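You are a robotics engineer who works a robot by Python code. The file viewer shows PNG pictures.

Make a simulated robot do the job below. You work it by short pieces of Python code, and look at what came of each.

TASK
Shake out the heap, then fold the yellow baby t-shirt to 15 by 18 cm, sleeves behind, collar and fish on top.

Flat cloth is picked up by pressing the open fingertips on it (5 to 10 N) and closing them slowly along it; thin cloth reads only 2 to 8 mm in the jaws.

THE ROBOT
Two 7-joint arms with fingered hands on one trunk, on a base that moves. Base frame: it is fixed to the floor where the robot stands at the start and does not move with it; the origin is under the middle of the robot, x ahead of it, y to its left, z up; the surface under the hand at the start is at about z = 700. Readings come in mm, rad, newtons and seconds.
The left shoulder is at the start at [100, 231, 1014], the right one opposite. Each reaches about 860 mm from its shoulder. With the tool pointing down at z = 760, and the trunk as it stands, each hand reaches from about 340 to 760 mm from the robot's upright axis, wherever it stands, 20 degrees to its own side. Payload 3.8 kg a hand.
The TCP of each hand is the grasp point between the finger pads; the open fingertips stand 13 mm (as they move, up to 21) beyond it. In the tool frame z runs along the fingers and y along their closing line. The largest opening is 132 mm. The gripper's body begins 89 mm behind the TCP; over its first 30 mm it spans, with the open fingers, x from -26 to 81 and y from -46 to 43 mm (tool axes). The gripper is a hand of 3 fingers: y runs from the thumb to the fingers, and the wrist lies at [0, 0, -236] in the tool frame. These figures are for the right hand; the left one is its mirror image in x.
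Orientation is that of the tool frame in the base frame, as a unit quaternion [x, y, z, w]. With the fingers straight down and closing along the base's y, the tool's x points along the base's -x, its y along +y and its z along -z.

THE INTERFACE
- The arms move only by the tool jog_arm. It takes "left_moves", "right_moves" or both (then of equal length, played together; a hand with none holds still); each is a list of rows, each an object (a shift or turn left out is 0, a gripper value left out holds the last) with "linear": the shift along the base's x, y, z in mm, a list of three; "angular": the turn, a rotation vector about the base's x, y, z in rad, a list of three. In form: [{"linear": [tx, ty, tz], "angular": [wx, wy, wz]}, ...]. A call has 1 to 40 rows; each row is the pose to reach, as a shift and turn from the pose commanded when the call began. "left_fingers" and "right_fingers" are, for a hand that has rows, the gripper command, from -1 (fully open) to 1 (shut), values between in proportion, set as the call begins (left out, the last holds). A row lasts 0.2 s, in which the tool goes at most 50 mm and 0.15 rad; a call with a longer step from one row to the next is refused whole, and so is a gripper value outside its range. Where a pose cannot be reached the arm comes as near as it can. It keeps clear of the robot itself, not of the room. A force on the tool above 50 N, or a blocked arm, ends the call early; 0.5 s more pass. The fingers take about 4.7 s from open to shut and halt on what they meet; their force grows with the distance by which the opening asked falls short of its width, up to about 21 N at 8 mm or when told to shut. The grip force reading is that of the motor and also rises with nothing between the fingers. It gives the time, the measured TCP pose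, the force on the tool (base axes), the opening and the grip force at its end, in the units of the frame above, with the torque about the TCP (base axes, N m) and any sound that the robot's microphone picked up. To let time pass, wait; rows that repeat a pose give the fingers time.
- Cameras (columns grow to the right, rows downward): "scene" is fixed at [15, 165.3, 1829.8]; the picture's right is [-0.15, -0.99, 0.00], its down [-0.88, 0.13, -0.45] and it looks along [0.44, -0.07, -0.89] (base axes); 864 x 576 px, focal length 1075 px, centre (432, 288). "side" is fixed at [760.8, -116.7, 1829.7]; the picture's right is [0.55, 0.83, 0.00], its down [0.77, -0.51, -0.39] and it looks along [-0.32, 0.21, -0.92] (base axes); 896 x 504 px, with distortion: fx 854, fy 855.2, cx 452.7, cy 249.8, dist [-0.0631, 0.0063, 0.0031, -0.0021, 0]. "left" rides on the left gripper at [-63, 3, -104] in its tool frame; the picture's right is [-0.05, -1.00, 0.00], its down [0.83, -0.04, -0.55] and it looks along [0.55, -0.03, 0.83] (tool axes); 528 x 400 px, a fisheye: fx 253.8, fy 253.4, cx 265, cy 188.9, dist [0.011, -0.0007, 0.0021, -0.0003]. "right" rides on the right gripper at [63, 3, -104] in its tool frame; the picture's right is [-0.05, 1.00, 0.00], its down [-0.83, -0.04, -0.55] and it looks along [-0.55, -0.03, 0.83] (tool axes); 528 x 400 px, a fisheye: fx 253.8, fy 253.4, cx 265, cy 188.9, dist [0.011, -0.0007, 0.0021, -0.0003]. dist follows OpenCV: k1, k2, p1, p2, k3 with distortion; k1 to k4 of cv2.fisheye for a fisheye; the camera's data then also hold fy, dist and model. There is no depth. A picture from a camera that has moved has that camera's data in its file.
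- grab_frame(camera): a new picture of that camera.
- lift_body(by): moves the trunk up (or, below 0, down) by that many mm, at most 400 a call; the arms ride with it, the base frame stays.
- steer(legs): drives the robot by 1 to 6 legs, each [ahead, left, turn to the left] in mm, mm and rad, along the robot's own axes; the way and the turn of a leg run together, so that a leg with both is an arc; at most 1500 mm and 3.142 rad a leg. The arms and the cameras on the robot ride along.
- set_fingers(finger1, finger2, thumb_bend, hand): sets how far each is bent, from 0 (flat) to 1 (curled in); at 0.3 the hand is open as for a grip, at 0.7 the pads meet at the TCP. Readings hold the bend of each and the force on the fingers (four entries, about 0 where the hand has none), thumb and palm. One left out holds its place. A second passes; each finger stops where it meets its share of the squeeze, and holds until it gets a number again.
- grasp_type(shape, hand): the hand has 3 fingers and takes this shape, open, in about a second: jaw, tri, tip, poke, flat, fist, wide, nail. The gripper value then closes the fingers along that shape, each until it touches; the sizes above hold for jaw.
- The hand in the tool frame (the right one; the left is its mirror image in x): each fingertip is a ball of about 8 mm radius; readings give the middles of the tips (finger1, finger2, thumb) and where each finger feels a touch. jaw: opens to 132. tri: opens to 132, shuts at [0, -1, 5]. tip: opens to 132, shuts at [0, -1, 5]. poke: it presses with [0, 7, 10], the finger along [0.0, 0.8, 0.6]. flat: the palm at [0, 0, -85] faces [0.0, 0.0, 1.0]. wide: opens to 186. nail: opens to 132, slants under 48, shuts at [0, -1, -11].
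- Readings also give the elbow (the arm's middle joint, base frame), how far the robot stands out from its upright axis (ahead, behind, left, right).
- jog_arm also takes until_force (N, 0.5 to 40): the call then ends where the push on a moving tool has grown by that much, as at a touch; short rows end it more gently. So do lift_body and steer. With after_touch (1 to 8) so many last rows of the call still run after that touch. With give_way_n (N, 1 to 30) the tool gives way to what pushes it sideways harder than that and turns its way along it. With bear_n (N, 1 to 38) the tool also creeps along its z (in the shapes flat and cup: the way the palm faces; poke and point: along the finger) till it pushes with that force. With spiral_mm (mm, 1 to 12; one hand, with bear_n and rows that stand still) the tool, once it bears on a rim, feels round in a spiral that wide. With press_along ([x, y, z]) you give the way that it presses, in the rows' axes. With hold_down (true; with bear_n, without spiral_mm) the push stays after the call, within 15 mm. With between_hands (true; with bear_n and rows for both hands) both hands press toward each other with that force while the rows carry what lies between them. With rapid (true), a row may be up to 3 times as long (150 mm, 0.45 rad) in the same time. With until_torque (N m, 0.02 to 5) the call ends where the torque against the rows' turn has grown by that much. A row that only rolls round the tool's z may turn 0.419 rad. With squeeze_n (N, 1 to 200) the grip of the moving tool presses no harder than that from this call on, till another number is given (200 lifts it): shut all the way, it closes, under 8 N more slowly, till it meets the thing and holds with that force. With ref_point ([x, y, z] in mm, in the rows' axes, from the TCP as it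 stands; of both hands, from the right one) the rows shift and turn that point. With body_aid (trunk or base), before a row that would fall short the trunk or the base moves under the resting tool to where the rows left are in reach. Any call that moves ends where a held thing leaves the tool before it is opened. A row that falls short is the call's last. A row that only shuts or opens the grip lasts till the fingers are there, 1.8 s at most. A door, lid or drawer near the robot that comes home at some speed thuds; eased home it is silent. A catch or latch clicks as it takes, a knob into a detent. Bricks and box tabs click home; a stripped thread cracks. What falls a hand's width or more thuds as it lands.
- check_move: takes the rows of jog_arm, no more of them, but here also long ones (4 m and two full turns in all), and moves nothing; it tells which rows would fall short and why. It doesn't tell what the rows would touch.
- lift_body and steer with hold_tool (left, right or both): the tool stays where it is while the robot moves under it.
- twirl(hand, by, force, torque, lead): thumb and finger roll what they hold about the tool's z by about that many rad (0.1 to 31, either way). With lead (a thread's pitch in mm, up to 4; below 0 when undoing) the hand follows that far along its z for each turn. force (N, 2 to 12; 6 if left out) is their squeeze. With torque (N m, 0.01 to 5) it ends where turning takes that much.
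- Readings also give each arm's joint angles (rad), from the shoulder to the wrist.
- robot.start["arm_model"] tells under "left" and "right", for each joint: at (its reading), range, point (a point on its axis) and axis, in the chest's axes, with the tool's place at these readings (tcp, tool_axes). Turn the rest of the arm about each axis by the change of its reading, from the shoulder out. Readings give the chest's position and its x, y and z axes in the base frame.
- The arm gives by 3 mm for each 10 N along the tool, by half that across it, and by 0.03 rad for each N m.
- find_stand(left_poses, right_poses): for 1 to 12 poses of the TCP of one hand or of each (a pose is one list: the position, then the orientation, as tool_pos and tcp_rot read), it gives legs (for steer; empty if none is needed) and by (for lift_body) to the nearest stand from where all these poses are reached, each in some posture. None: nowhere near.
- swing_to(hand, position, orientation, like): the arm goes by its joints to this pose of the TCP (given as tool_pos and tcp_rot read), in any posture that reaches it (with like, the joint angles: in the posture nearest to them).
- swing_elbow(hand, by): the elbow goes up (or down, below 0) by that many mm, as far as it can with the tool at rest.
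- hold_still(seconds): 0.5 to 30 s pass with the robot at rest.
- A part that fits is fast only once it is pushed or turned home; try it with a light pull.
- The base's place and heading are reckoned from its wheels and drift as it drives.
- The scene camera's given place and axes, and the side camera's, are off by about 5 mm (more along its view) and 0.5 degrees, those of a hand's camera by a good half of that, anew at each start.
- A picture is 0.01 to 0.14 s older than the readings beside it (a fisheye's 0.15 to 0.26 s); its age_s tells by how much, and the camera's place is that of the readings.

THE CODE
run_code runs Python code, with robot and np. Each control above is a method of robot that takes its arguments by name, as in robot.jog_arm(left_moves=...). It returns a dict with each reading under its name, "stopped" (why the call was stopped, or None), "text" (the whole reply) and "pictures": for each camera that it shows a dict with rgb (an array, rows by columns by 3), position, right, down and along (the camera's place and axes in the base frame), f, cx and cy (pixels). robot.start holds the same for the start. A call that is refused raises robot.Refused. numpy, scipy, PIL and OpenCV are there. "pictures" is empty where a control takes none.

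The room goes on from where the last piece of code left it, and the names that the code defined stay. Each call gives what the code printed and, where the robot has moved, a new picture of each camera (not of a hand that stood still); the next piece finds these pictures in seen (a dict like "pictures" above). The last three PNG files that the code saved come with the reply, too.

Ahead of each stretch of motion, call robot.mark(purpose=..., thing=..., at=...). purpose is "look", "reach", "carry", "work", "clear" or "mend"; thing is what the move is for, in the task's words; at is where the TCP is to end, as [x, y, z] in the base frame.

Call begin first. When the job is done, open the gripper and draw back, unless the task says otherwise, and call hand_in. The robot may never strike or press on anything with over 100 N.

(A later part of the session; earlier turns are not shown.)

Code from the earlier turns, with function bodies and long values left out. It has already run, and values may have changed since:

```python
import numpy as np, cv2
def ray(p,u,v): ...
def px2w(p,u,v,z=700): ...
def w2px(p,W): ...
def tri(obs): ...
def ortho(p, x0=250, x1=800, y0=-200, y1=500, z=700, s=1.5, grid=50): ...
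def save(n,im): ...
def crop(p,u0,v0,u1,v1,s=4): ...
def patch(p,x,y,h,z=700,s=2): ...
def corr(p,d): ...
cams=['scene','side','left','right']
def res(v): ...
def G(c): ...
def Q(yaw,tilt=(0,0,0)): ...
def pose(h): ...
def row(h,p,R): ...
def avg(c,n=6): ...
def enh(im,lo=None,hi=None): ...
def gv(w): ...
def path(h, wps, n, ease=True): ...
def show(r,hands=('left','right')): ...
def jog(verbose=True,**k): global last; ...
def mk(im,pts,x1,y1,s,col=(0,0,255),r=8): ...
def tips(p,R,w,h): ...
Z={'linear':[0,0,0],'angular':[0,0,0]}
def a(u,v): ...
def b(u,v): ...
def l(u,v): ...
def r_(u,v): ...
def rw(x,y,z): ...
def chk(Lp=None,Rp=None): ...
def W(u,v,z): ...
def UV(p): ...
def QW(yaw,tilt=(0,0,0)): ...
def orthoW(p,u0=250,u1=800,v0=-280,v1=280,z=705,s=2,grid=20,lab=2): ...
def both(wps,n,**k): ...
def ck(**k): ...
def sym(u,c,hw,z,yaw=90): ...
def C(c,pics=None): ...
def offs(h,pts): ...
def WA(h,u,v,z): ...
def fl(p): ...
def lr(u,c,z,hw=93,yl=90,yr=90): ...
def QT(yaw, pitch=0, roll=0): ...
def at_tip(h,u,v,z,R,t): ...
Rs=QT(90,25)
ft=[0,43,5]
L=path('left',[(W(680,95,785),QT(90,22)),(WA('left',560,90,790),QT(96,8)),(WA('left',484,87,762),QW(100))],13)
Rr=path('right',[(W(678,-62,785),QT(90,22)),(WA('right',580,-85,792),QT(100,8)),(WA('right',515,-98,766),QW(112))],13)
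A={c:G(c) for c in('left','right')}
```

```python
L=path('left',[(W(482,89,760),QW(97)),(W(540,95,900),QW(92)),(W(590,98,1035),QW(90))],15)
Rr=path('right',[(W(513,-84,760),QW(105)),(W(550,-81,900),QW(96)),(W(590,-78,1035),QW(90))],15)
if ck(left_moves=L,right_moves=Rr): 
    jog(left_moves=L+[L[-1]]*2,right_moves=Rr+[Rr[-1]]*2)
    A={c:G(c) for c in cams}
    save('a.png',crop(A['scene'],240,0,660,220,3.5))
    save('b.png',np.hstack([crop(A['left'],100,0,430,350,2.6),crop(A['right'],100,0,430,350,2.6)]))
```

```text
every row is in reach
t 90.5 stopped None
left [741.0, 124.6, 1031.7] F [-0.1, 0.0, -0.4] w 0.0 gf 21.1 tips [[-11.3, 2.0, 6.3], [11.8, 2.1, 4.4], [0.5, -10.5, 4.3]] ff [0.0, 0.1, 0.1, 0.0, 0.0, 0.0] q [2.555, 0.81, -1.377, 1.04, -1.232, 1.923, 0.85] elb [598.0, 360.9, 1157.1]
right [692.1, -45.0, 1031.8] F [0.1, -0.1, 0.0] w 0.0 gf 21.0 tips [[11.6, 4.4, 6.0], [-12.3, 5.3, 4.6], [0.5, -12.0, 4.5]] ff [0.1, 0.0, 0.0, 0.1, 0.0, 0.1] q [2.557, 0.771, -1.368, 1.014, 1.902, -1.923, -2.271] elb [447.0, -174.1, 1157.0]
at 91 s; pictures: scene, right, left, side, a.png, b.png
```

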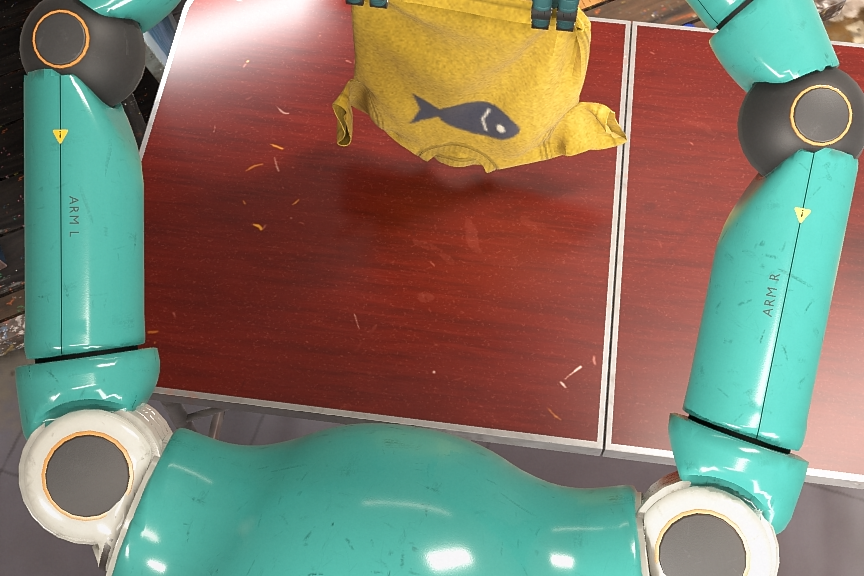

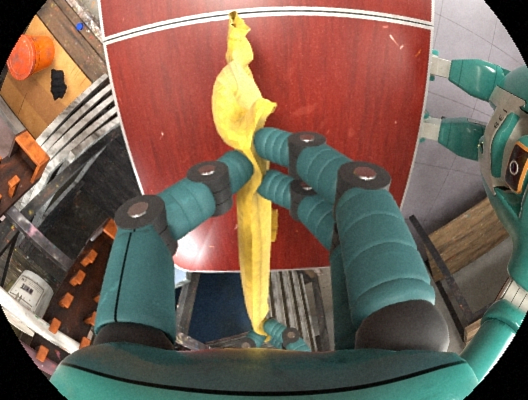

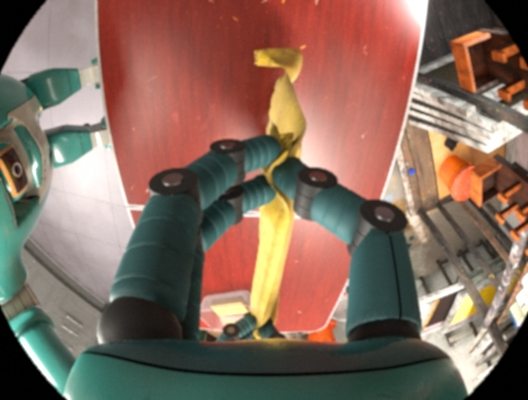

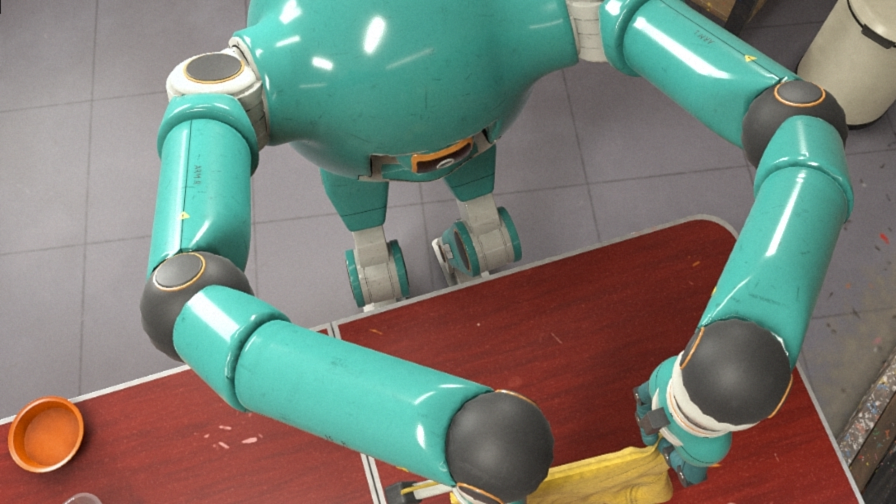

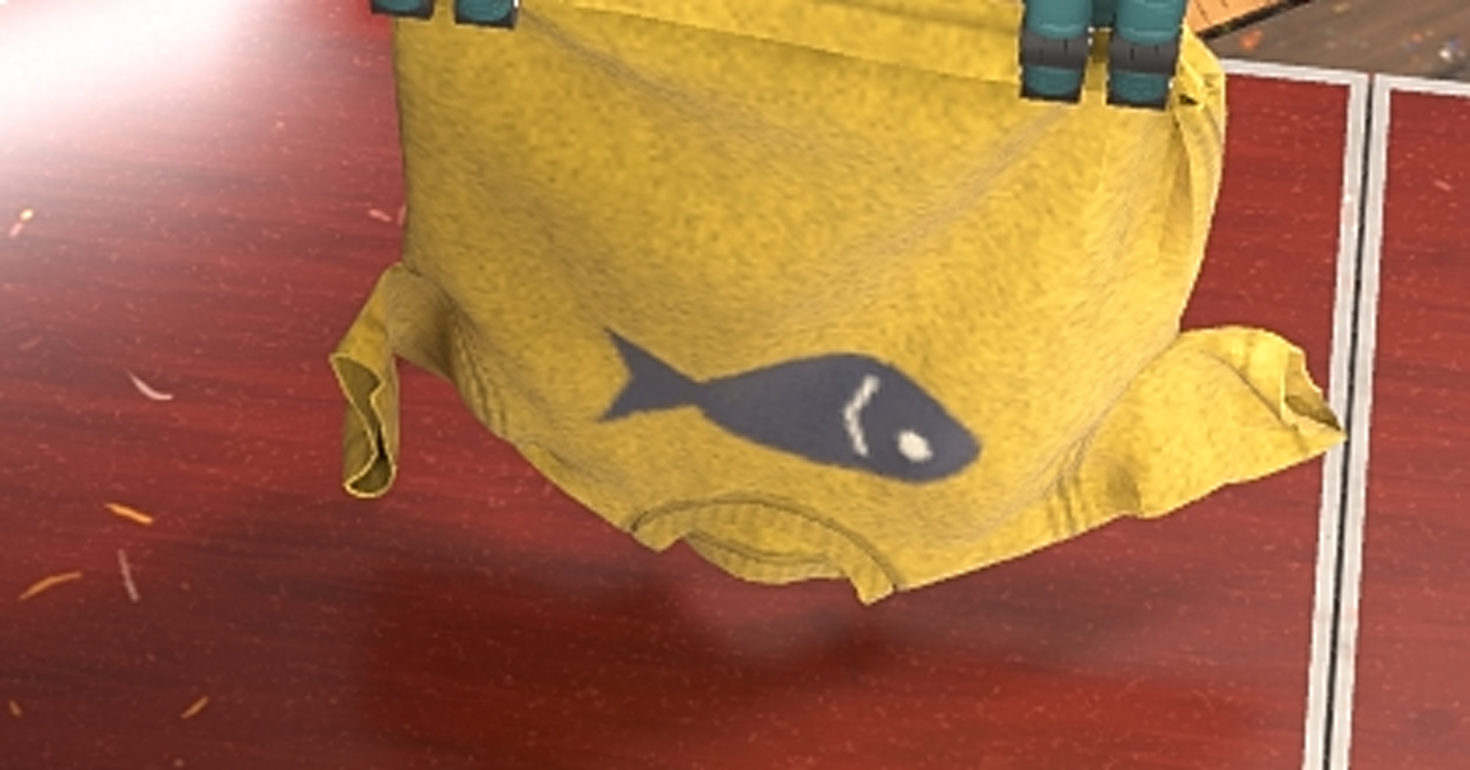

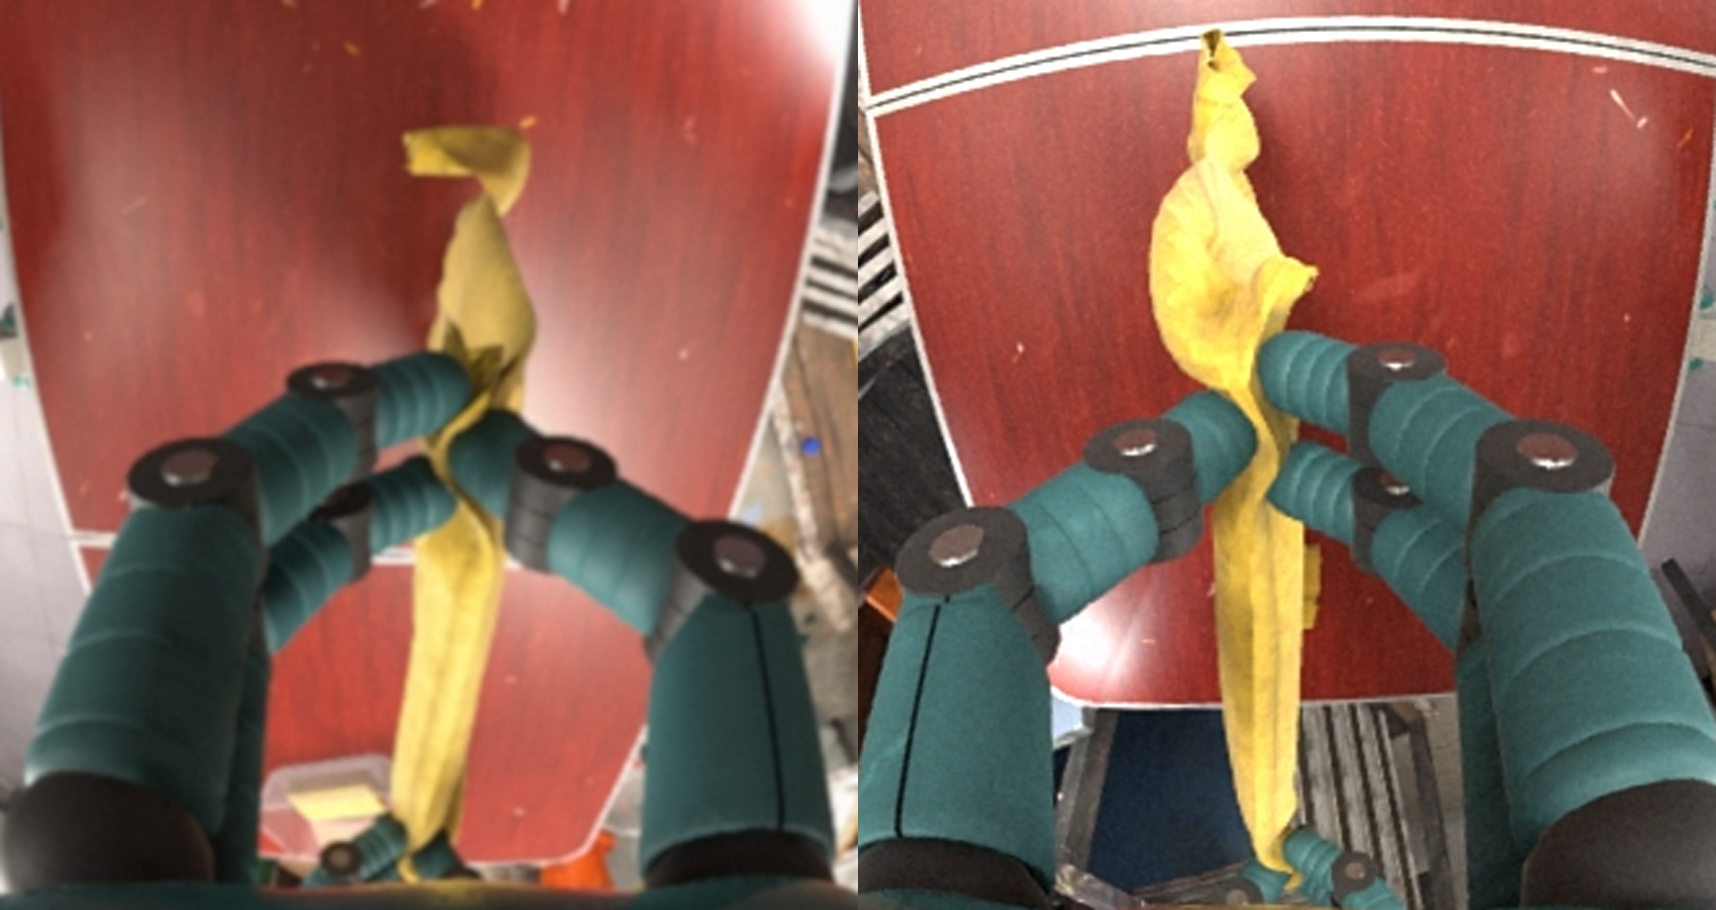

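```python
robot.mark(purpose='carry',thing='lay the yellow t-shirt face down',at=fl(W(405,108,724)))
def lr(u,c,z,hw=88,pitch=0): return ((W(u,c+hw,z),QT(90,pitch)),(W(u,c-hw,z),QT(90,pitch)))
L,Rr=both([lr(700,65,1022,88,22),lr(700,70,1000,88,22)],8)
if ck(left_moves=L,right_moves=Rr):
    jog(left_moves=L,right_moves=Rr)
    L,Rr=both([lr(665,66,978,88,20),lr(600,45,925,88,15),lr(530,24,858,88,8),lr(440,20,768,88,2),lr(405,20,726,88,0)],22)
    if ck(left_moves=L,right_moves=Rr): jog(left_moves=L,right_moves=Rr)
A={c:G(c) for c in cams}
save('a.png',np.hstack([orthoW(A['scene'],340,740,-210,230,s=2.1,grid=40),orthoW(A['side'],340,740,-210,230,s=2.1,grid=40)]))
```

```text
every row is in reach
t 93.5 stopped None
left [863.3, 151.6, 1000.2] F [-0.3, -0.2, -0.6] w 0.0 gf 20.7 tips [[-12.0, 2.0, 4.9], [11.8, 2.1, 4.4], [0.5, -10.5, 4.3]] ff [0.0, 0.0, 0.0, 0.1, 0.0, 0.1] q [2.463, 0.946, -1.424, 1.131, -1.52, 1.55, 0.728] elb [609.9, 407.0, 1133.9]
right [815.7, -18.4, 999.5] F [0.5, 0.0, 0.0] w 0.0 gf 21.1 tips [[11.6, 4.4, 6.0], [-11.5, 4.1, 4.8], [0.5, -12.0, 4.5]] ff [0.0, 0.0, 0.0, 0.0, 0.0, 0.1] q [2.539, 0.592, -1.492, 0.848, 1.667, -1.534, -2.335] elb [471.8, -122.0, 1141.9]
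every row is in reach
t 98.5 stopped None
left [566.3, 184.7, 725.9] F [0.0, 0.1, 0.0] w 0.0 gf 21.2 tips [[-12.0, 2.0, 4.9], [11.8, 2.1, 4.4], [0.5, -10.5, 4.3]] ff [0.1, 0.0, 0.0, 0.0, 0.1, 0.0] q [2.121, 1.087, -1.593, 2.222, -1.592, 1.293, 1.595] elb [625.0, 467.9, 1043.0]
right [517.1, 16.4, 726.1] F [0.5, 0.4, 0.5] w 0.0 gf 21.0 tips [[11.6, 4.4, 6.0], [-12.1, 1.5, 4.1], [0.2, -10.1, 4.2]] ff [0.1, 0.0, 0.1, 0.1, 0.1, 0.0] q [2.168, 0.965, -1.616, 2.168, 1.566, -1.285, -1.473] elb [436.0, -257.7, 1047.1]
at 99 s; pictures: scene, right, left, side, a.png
```

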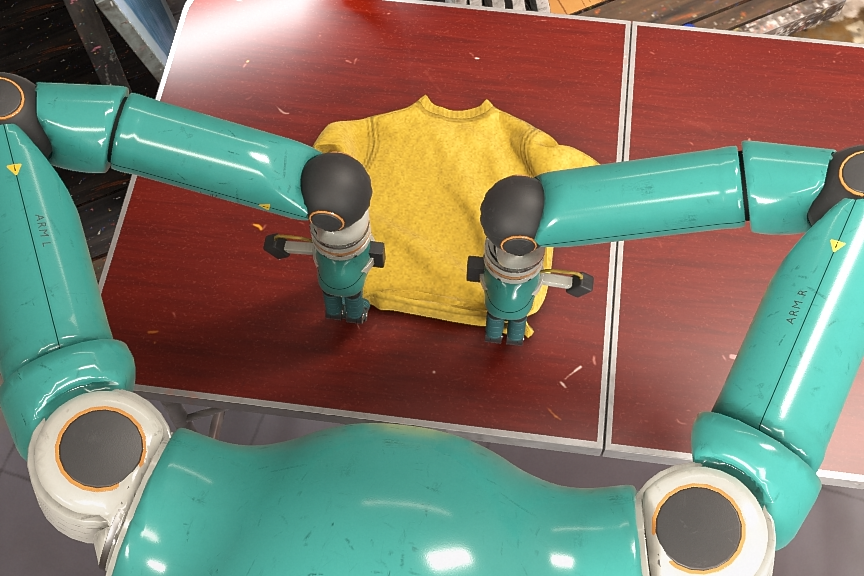

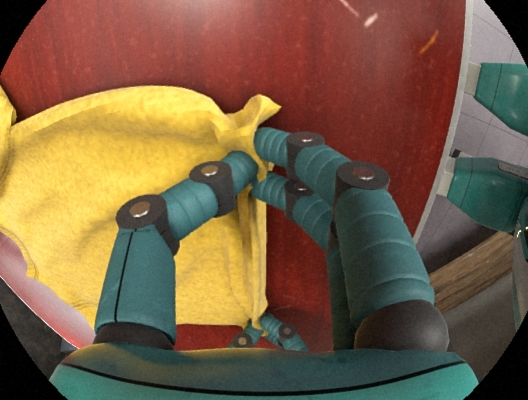

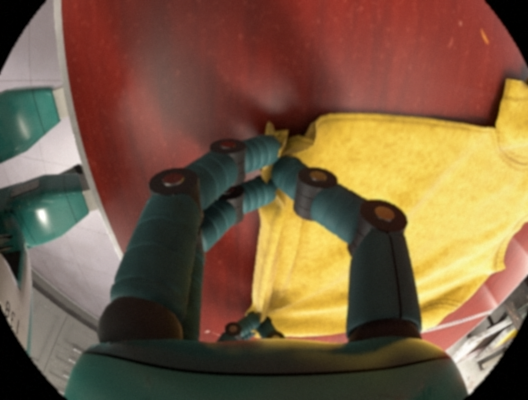

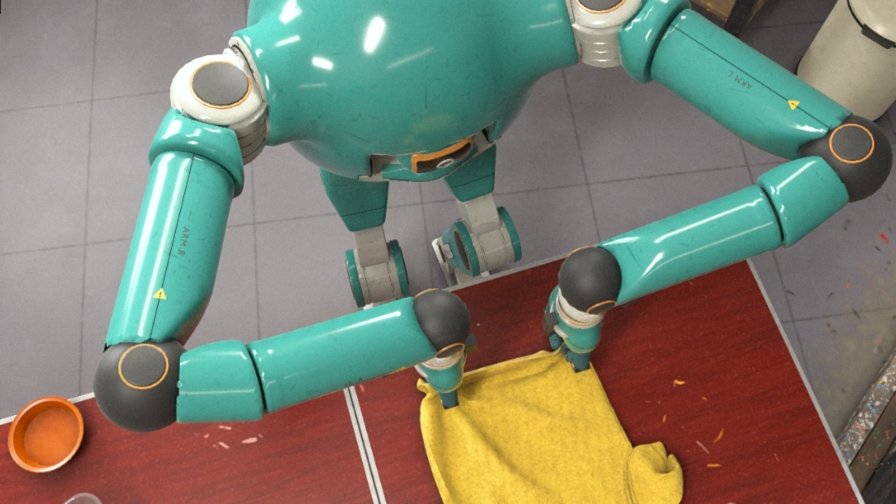

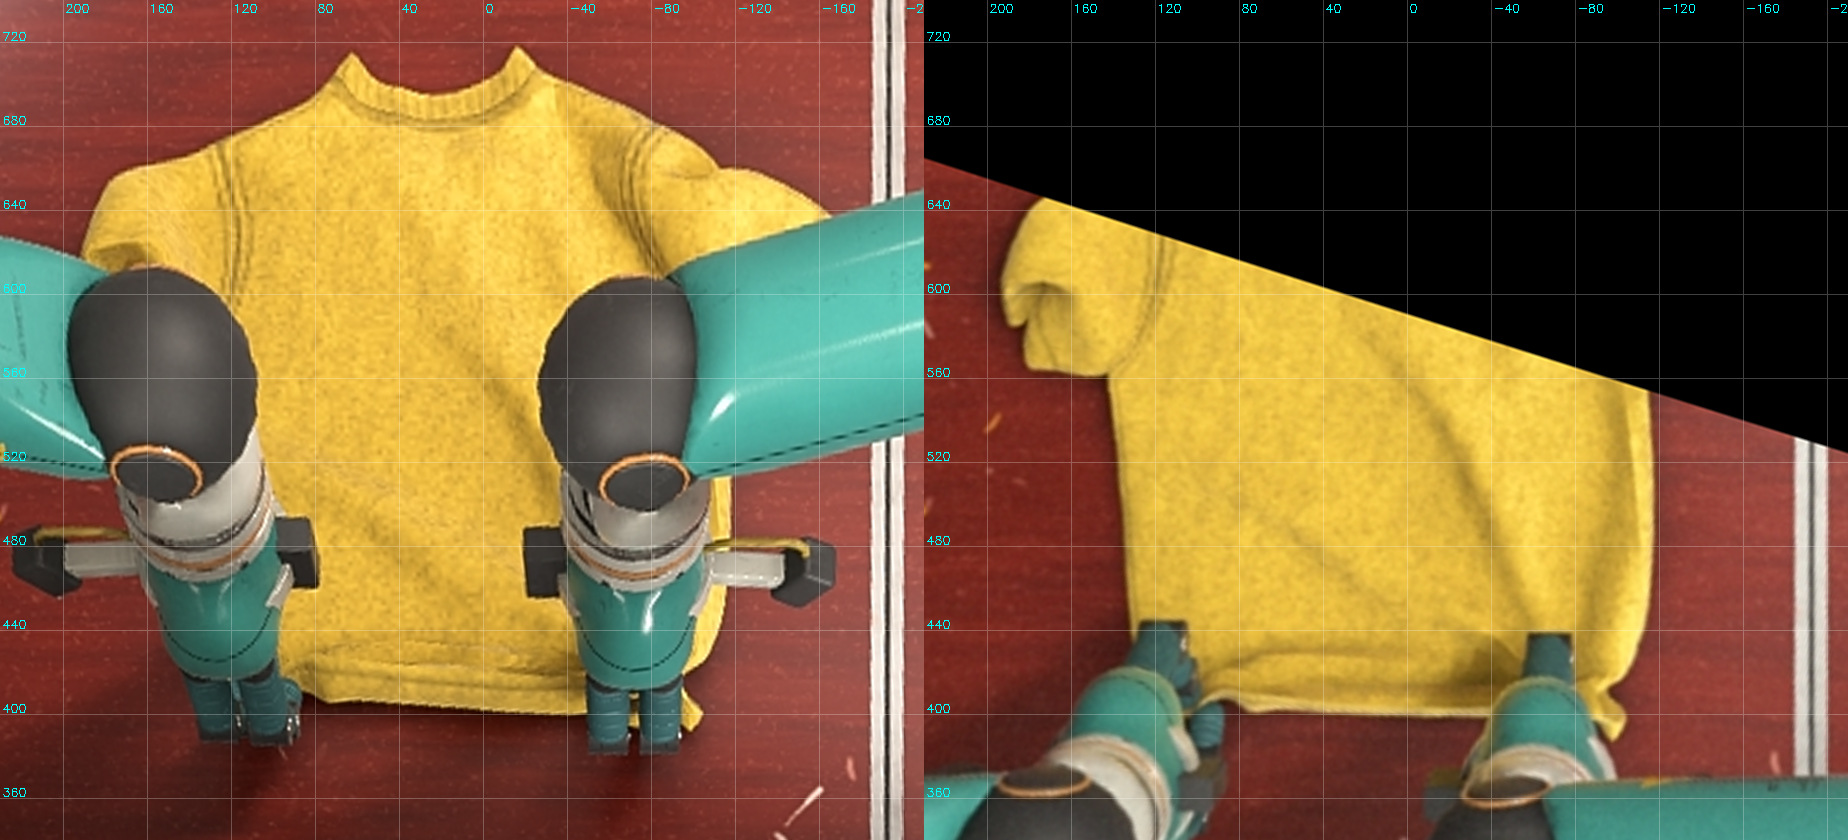

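```python
L=path('left',[(W(380,110,724),None)],4);Rr=path('right',[(W(381,-67,724),None)],4)
jog(left_moves=L,right_moves=Rr,verbose=False)
robot.mark(purpose='clear',thing='hem of the yellow t-shirt',at=fl(W(372,110,760)))
zs=(724,724,724,726,735,748,760)
L=[row('left',W(380-min(i,4)*1.5,110,z),QW(90)) for i,z in enumerate(zs)];Rr=[row('right',W(381-min(i,4)*1.5,-67,z),QW(90)) for i,z in enumerate(zs)]
jog(left_moves=L,right_moves=Rr,left_fingers=gv(24),right_fingers=gv(24),verbose=False)
robot.mark(purpose='reach',thing='right sleeve and right hem corner of the yellow t-shirt',at=fl(W(600,-170,719)))
L=path('left',[(W(350,70,800),QW(60))],9);Rr=path('right',[(W(480,-170,810),QW(50))],9)
if ck(left_moves=L,right_moves=Rr): jog(left_moves=L,right_moves=Rr)
A={c:avg(c,3) for c in cams}
save('a.png',np.hstack([orthoW(A['scene'],330,730,-210,230,s=2.1,grid=40),orthoW(A['side'],330,730,-210,230,s=2.1,grid=40)]))
```

```text
every row is in reach
t 104.1 stopped None
left [503.4, 163.6, 800.1] F [0.1, 0.2, -0.3] w 24.6 gf 0.1 tips [[-12.5, 20.0, 5.1], [12.1, 20.7, 4.8], [-0.1, -20.7, 3.9]] ff [0.1, 0.0, 0.1, 0.0, 0.0, 0.1] q [2.272, 1.007, -1.457, 2.34, -1.403, 1.393, 1.286] elb [623.1, 433.9, 1084.1]
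right [562.1, -103.3, 810.4] F [0.2, 0.2, 0.2] w 25.0 gf 0.0 tips [[12.4, 20.0, 4.4], [-11.6, 19.5, 4.7], [0.0, -21.1, 4.4]] ff [0.0, 0.0, 0.1, 0.0, 0.0, 0.1] q [2.251, 1.286, -1.555, 2.011, 1.785, -1.412, -1.257] elb [358.1, -319.0, 1087.1]
at 104 s; pictures: scene, right, left, side, a.png
```

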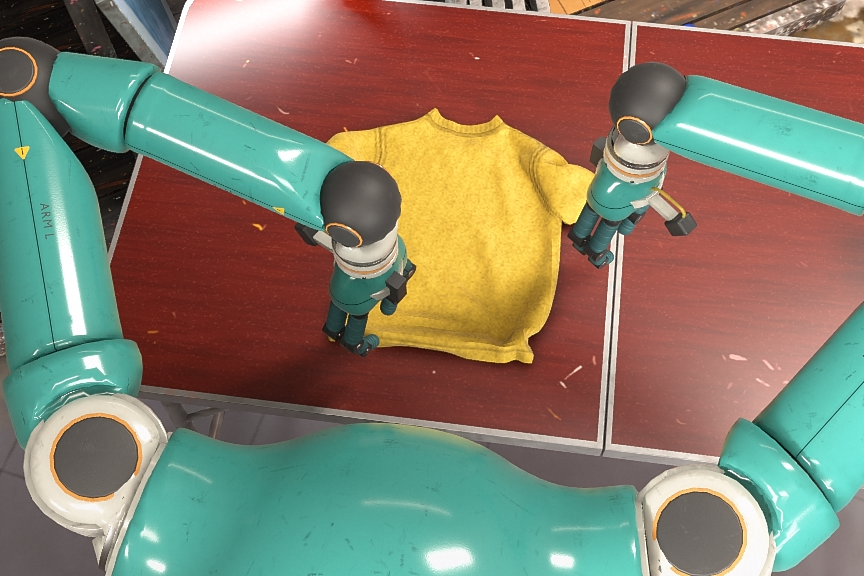

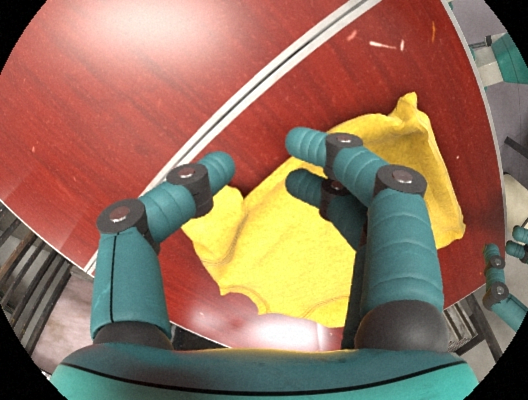

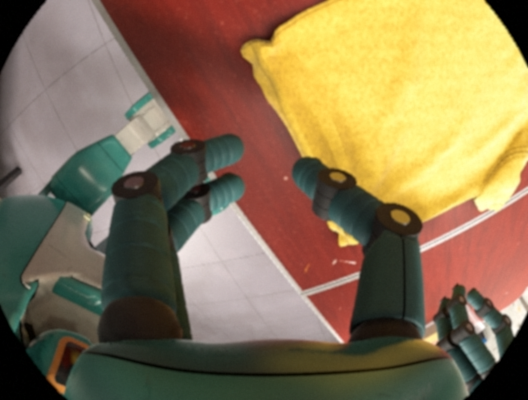

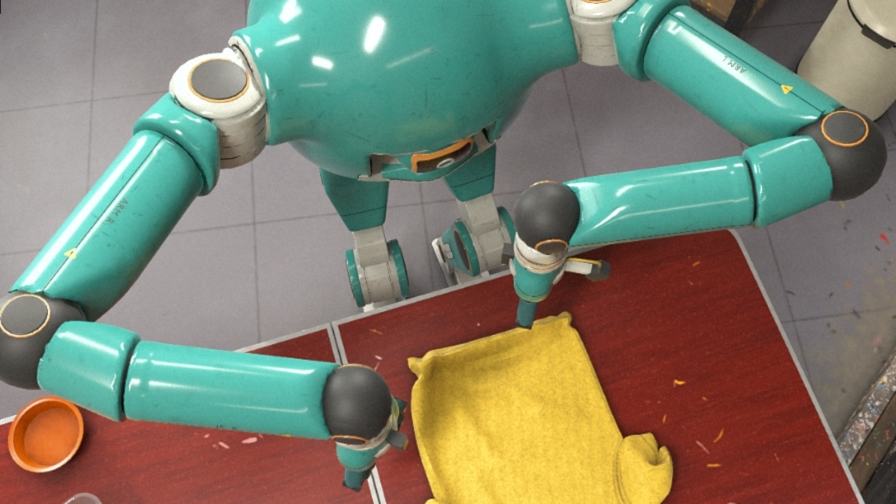

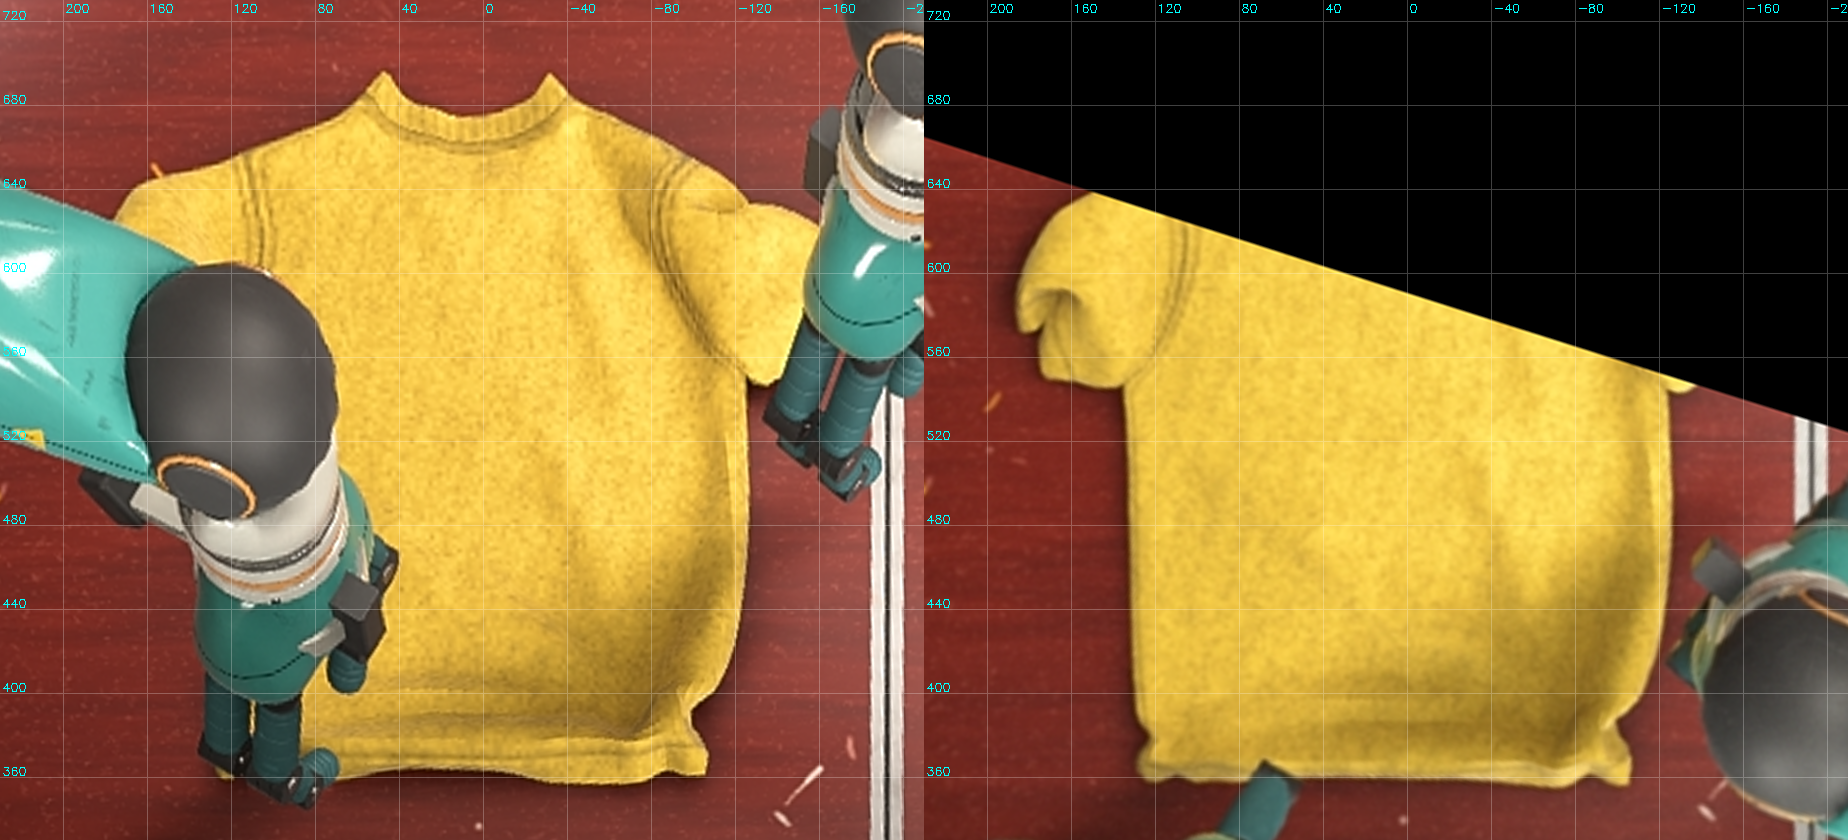

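```python
L=path('left',[(W(385,-88,768),QW(0))],10);Rr=path('right',[(W(598,-160,772),QW(-25))],10)
if ck(left_moves=L,right_moves=Rr): 
    jog(left_moves=L,right_moves=Rr)
    A={c:avg(c,2) for c in cams}
    save('a.png',np.hstack([orthoW(A['left'],335,475,-160,-20,s=6,z=710),orthoW(A['right'],525,665,-220,-80,s=6,z=710)]))
    save('b.png',np.hstack([crop(A['left'],130,0,400,290,3),crop(A['right'],130,20,400,310,3)]))
```

```text
every row is in reach
Traceback (most recent call last):
  File "code41", line 4, in <module>
    jog(left_moves=L,right_moves=Rr)
    ~~~^^^^^^^^^^^^^^^^^^^^^^^^^^^^^
  File "code6", line 23, in jog
    last=robot.jog_arm(**k)
Refused: row 4 steps farther than a row can; nothing moved
at 104 s; pictures: scene, side
```

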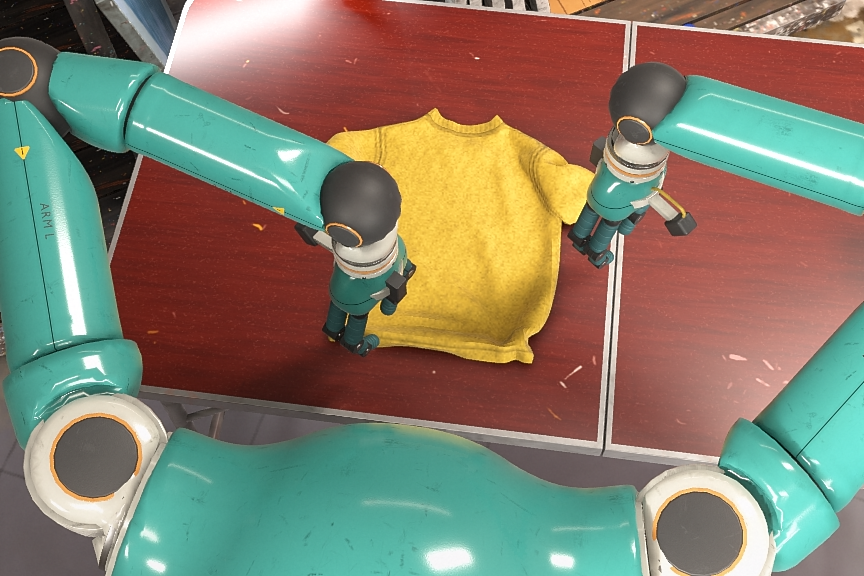

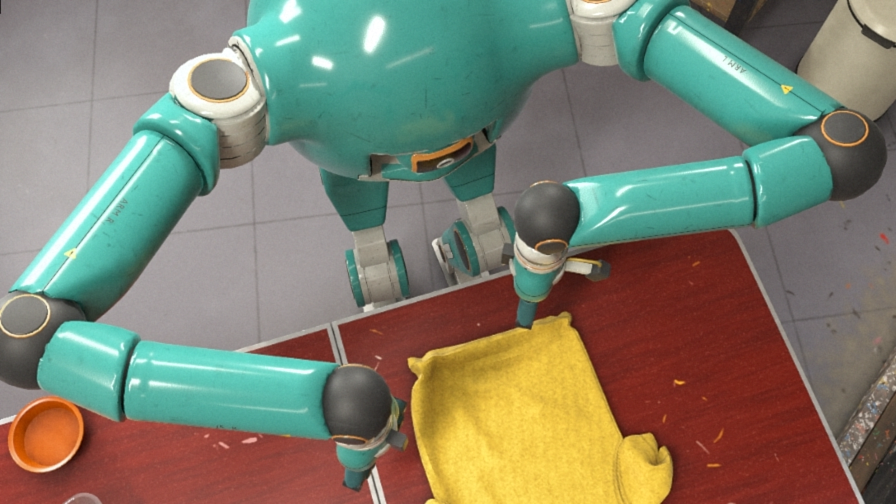

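```python
L=path('left',[(W(385,-88,768),QW(0))],13);Rr=path('right',[(W(598,-160,772),QW(-25))],13)
if ck(left_moves=L,right_moves=Rr): 
    jog(left_moves=L,right_moves=Rr)
    A={c:avg(c,2) for c in cams}
    save('a.png',np.hstack([orthoW(A['left'],335,475,-160,-20,s=6,z=710),orthoW(A['right'],525,665,-220,-80,s=6,z=710)]))
    save('b.png',np.hstack([crop(A['left'],130,0,400,290,3),crop(A['right'],130,20,400,310,3)]))
```

```text
every row is in reach
t 107.2 stopped None
left [492.2, 2.0, 768.0] F [-0.1, 0.3, 0.0] w 24.6 gf 0.1 tips [[-12.5, 20.0, 5.1], [12.1, 20.7, 4.8], [-0.1, -20.7, 3.9]] ff [0.0, 0.0, 0.0, 0.0, 0.0, 0.0] q [2.253, 0.489, -1.456, 1.819, -1.471, 1.429, 0.234] elb [611.9, 272.0, 1044.2]
right [676.5, -125.6, 771.6] F [0.2, -0.3, 0.4] w 25.0 gf 0.1 tips [[12.4, 20.0, 4.4], [-11.6, 19.5, 4.7], [0.0, -21.1, 4.4]] ff [0.0, 0.1, 0.0, 0.1, 0.1, 0.1] q [2.229, 1.028, -1.672, 1.48, 1.817, -1.353, -0.244] elb [421.8, -268.9, 1066.1]
at 107 s; pictures: scene, right, left, side, a.png, b.png
```

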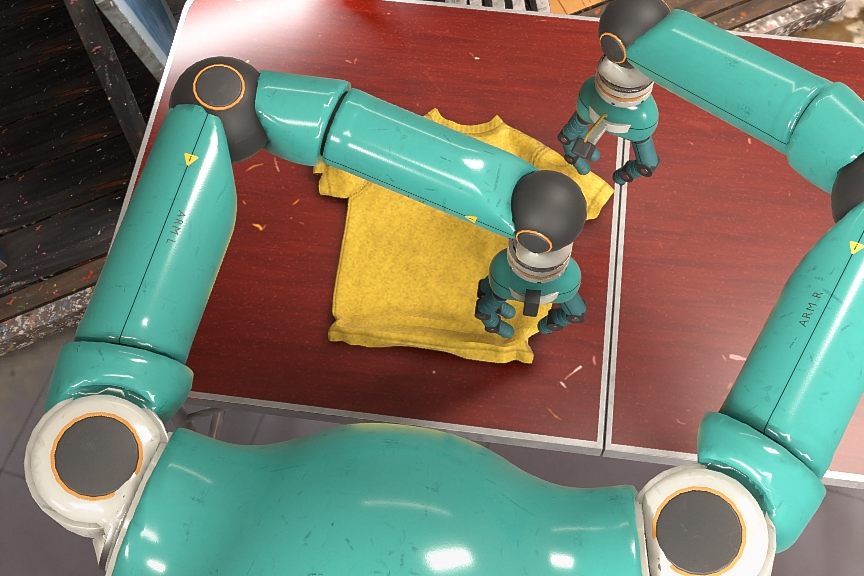

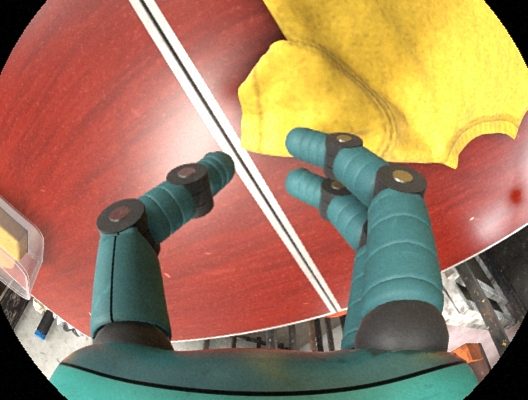

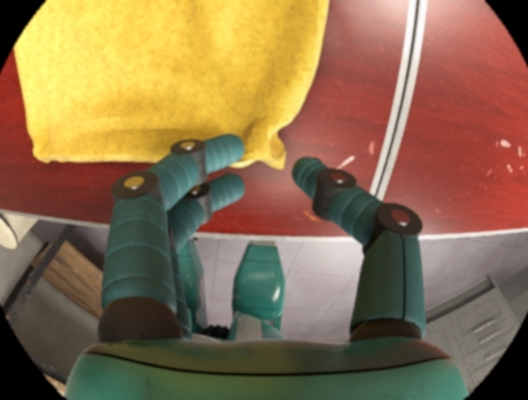

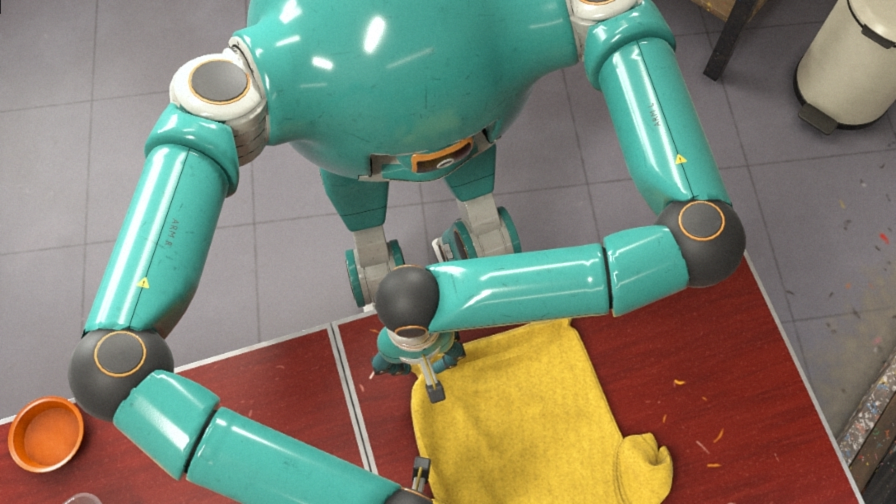

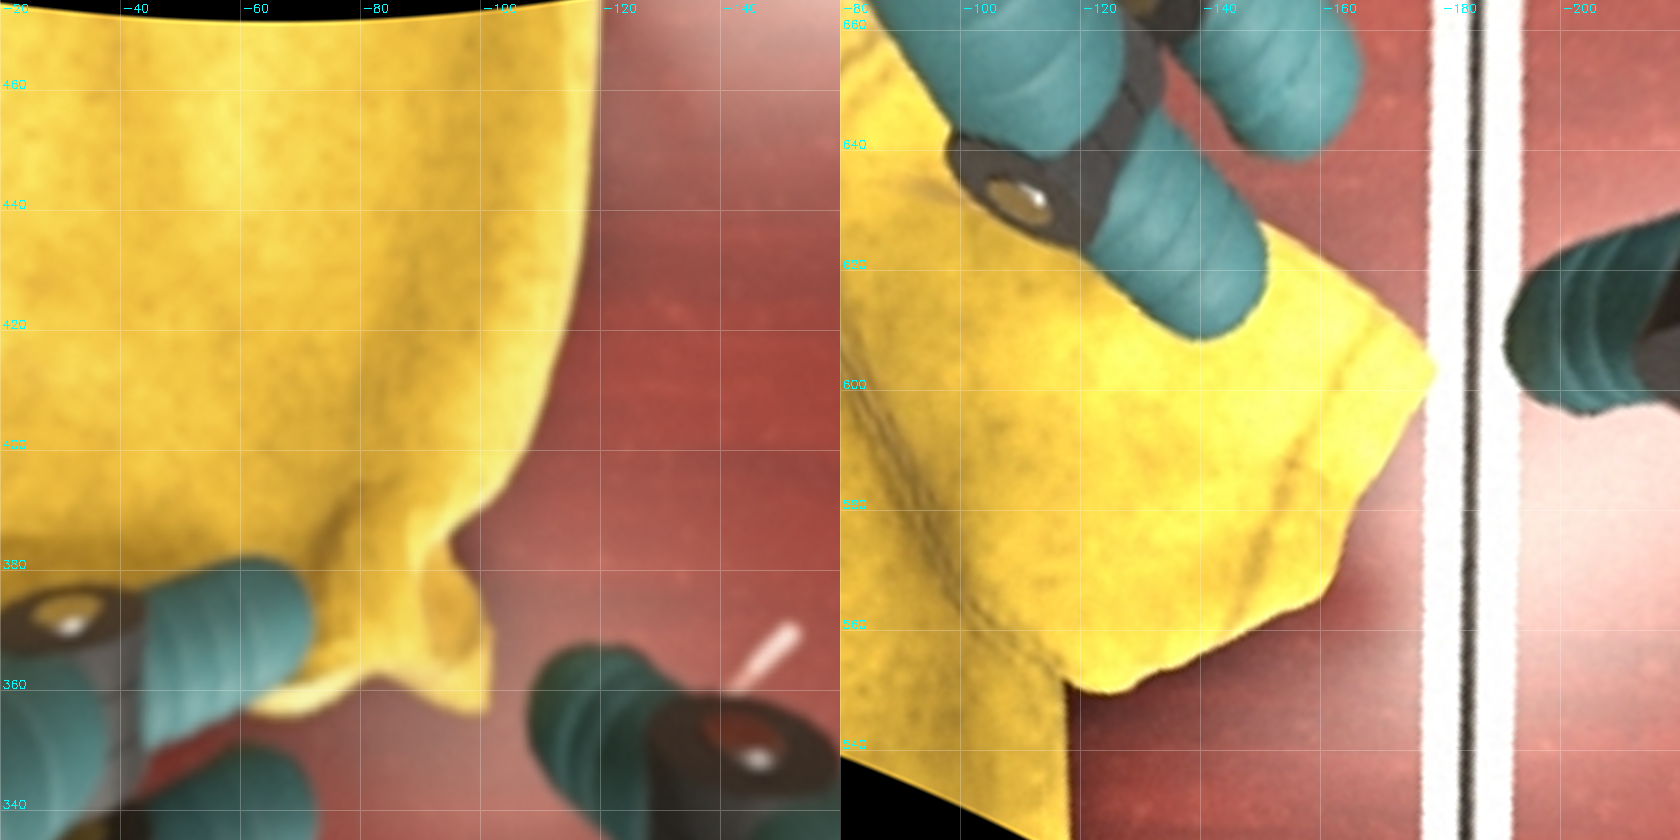

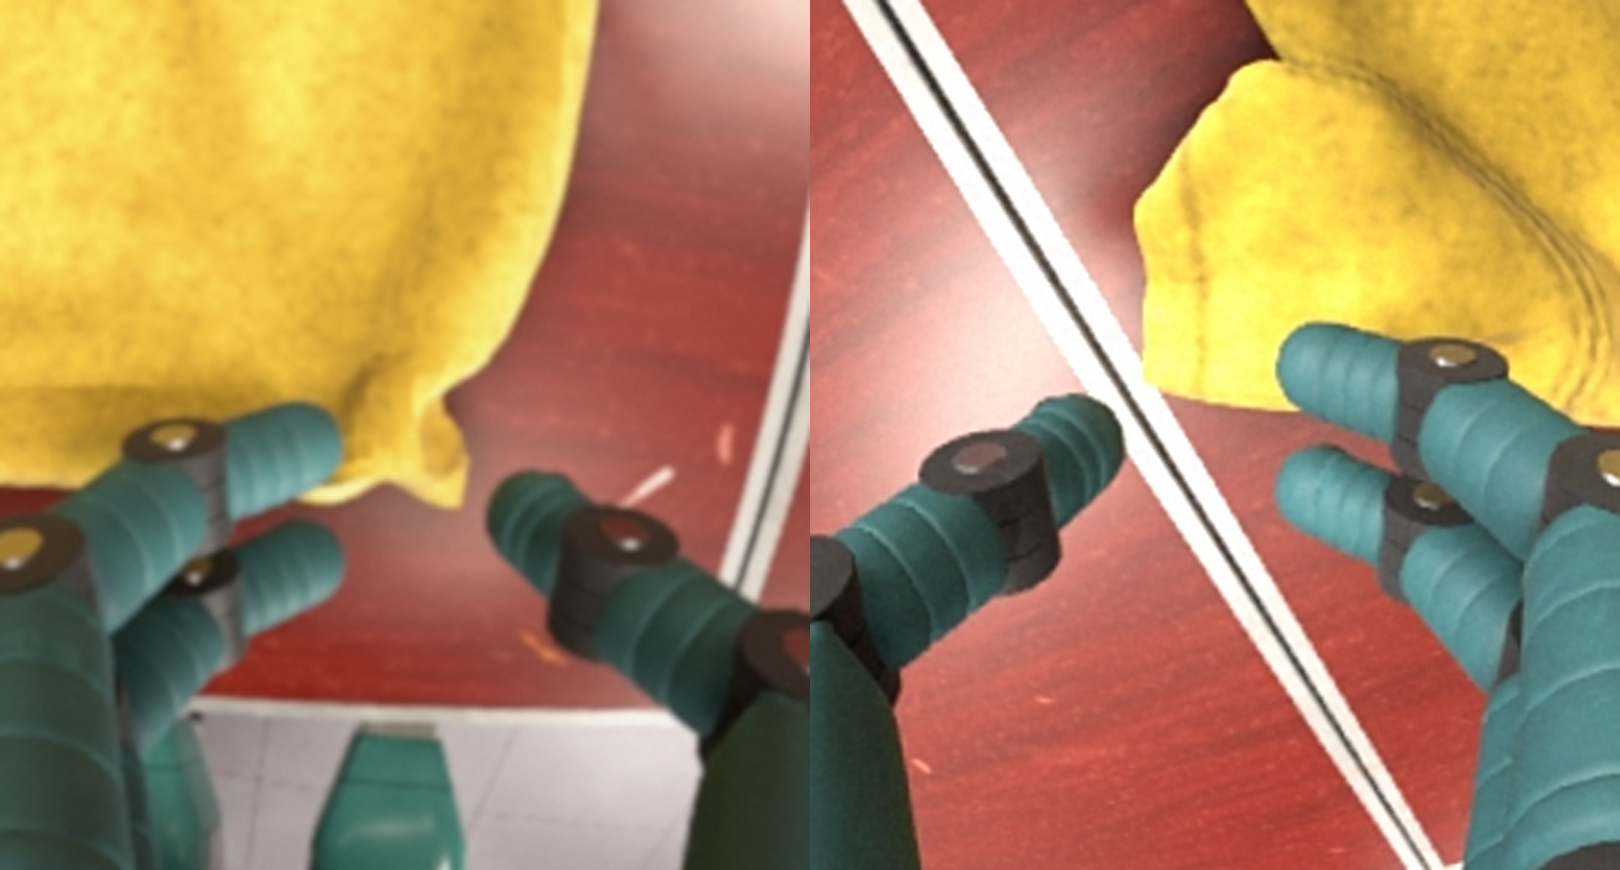

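```python
foldL=[(W(394,-83,734),QT(0,0,-8)),(W(394,-66,745),QT(0,0,-22)),(W(394,-50,744),QT(0,0,-36)),(W(394,-38,738),QT(0,0,-45))]
foldR=[(W(598,-128,750),QT(-22,2,-3)),(W(600,-72,790),QT(-3,6,-11)),(W(602,-20,778),QT(18,10,-19)),(W(602,14,748),QT(30,12,-25))]
gl=(W(394,-96,724),QW(0));gr=(W(597,-154,724),QW(-30))
if ck(left_moves=[row('left',*p) for p in [gl]+foldL],right_moves=[row('right',*p) for p in [gr]+foldR]):
    jog(left_moves=path('left',[gl],4),right_moves=path('right',[gr],4),verbose=False)
    jog(left_moves=[Z]*4,right_moves=[Z]*4,bear_n=7)
    B={c:G(c) for c in('left','right')}
    jog(left_moves=[Z]*5,right_moves=[Z]*5,bear_n=7,left_fingers=1,right_fingers=1)
    A={c:G(c) for c in('left','right')}
    save('a.png',np.vstack([np.hstack([crop(X['left'],130,50,400,250,3),crop(X['right'],130,50,400,250,3)]) for X in(B,A)]))
```

```text
every row is in reach
t 109.8 stopped None
left [499.4, -7.7, 720.3] F [0.4, 1.5, 7.5] w 24.8 gf 0.1 tips [[-12.5, 20.0, 5.1], [11.6, 18.7, 5.6], [-0.1, -20.7, 3.9]] ff [0.0, 0.1, 0.0, 0.1, 0.0, 0.1] q [2.182, 0.44, -1.515, 1.754, -1.557, 1.375, 0.209] elb [610.9, 263.0, 1013.9]
right [679.3, -119.0, 720.9] F [0.2, -0.5, 6.3] w 24.5 gf 0.1 tips [[12.5, 19.3, 5.2], [-12.6, 18.6, 5.3], [0.0, -21.1, 4.4]] ff [0.0, 0.1, 0.0, 0.0, 0.1, 0.1] q [2.164, 0.986, -1.712, 1.477, 1.761, -1.246, -0.129] elb [430.9, -265.1, 1044.0]
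t 112.5 stopped None
left [499.5, -8.7, 721.1] F [0.3, 1.1, 6.5] w 0.0 gf 21.2 tips [[-11.4, 8.2, 6.4], [12.1, 8.0, 5.0], [0.3, -4.1, 5.8]] ff [0.0, 0.0, 0.0, 0.1, 0.0, 0.0] q [2.182, 0.442, -1.513, 1.756, -1.559, 1.375, 0.211] elb [610.8, 264.0, 1014.0]
right [679.8, -119.1, 721.0] F [0.7, 0.1, 7.0] w 0.0 gf 21.2 tips [[12.1, 7.1, 5.4], [-11.9, 6.5, 5.1], [0.0, -6.8, 5.7]] ff [0.1, 0.1, 0.0, 0.0, 0.1, 0.0] q [2.164, 0.984, -1.71, 1.473, 1.763, -1.25, -0.131] elb [431.0, -264.0, 1042.9]
at 113 s; pictures: scene, right, left, side, a.png
```

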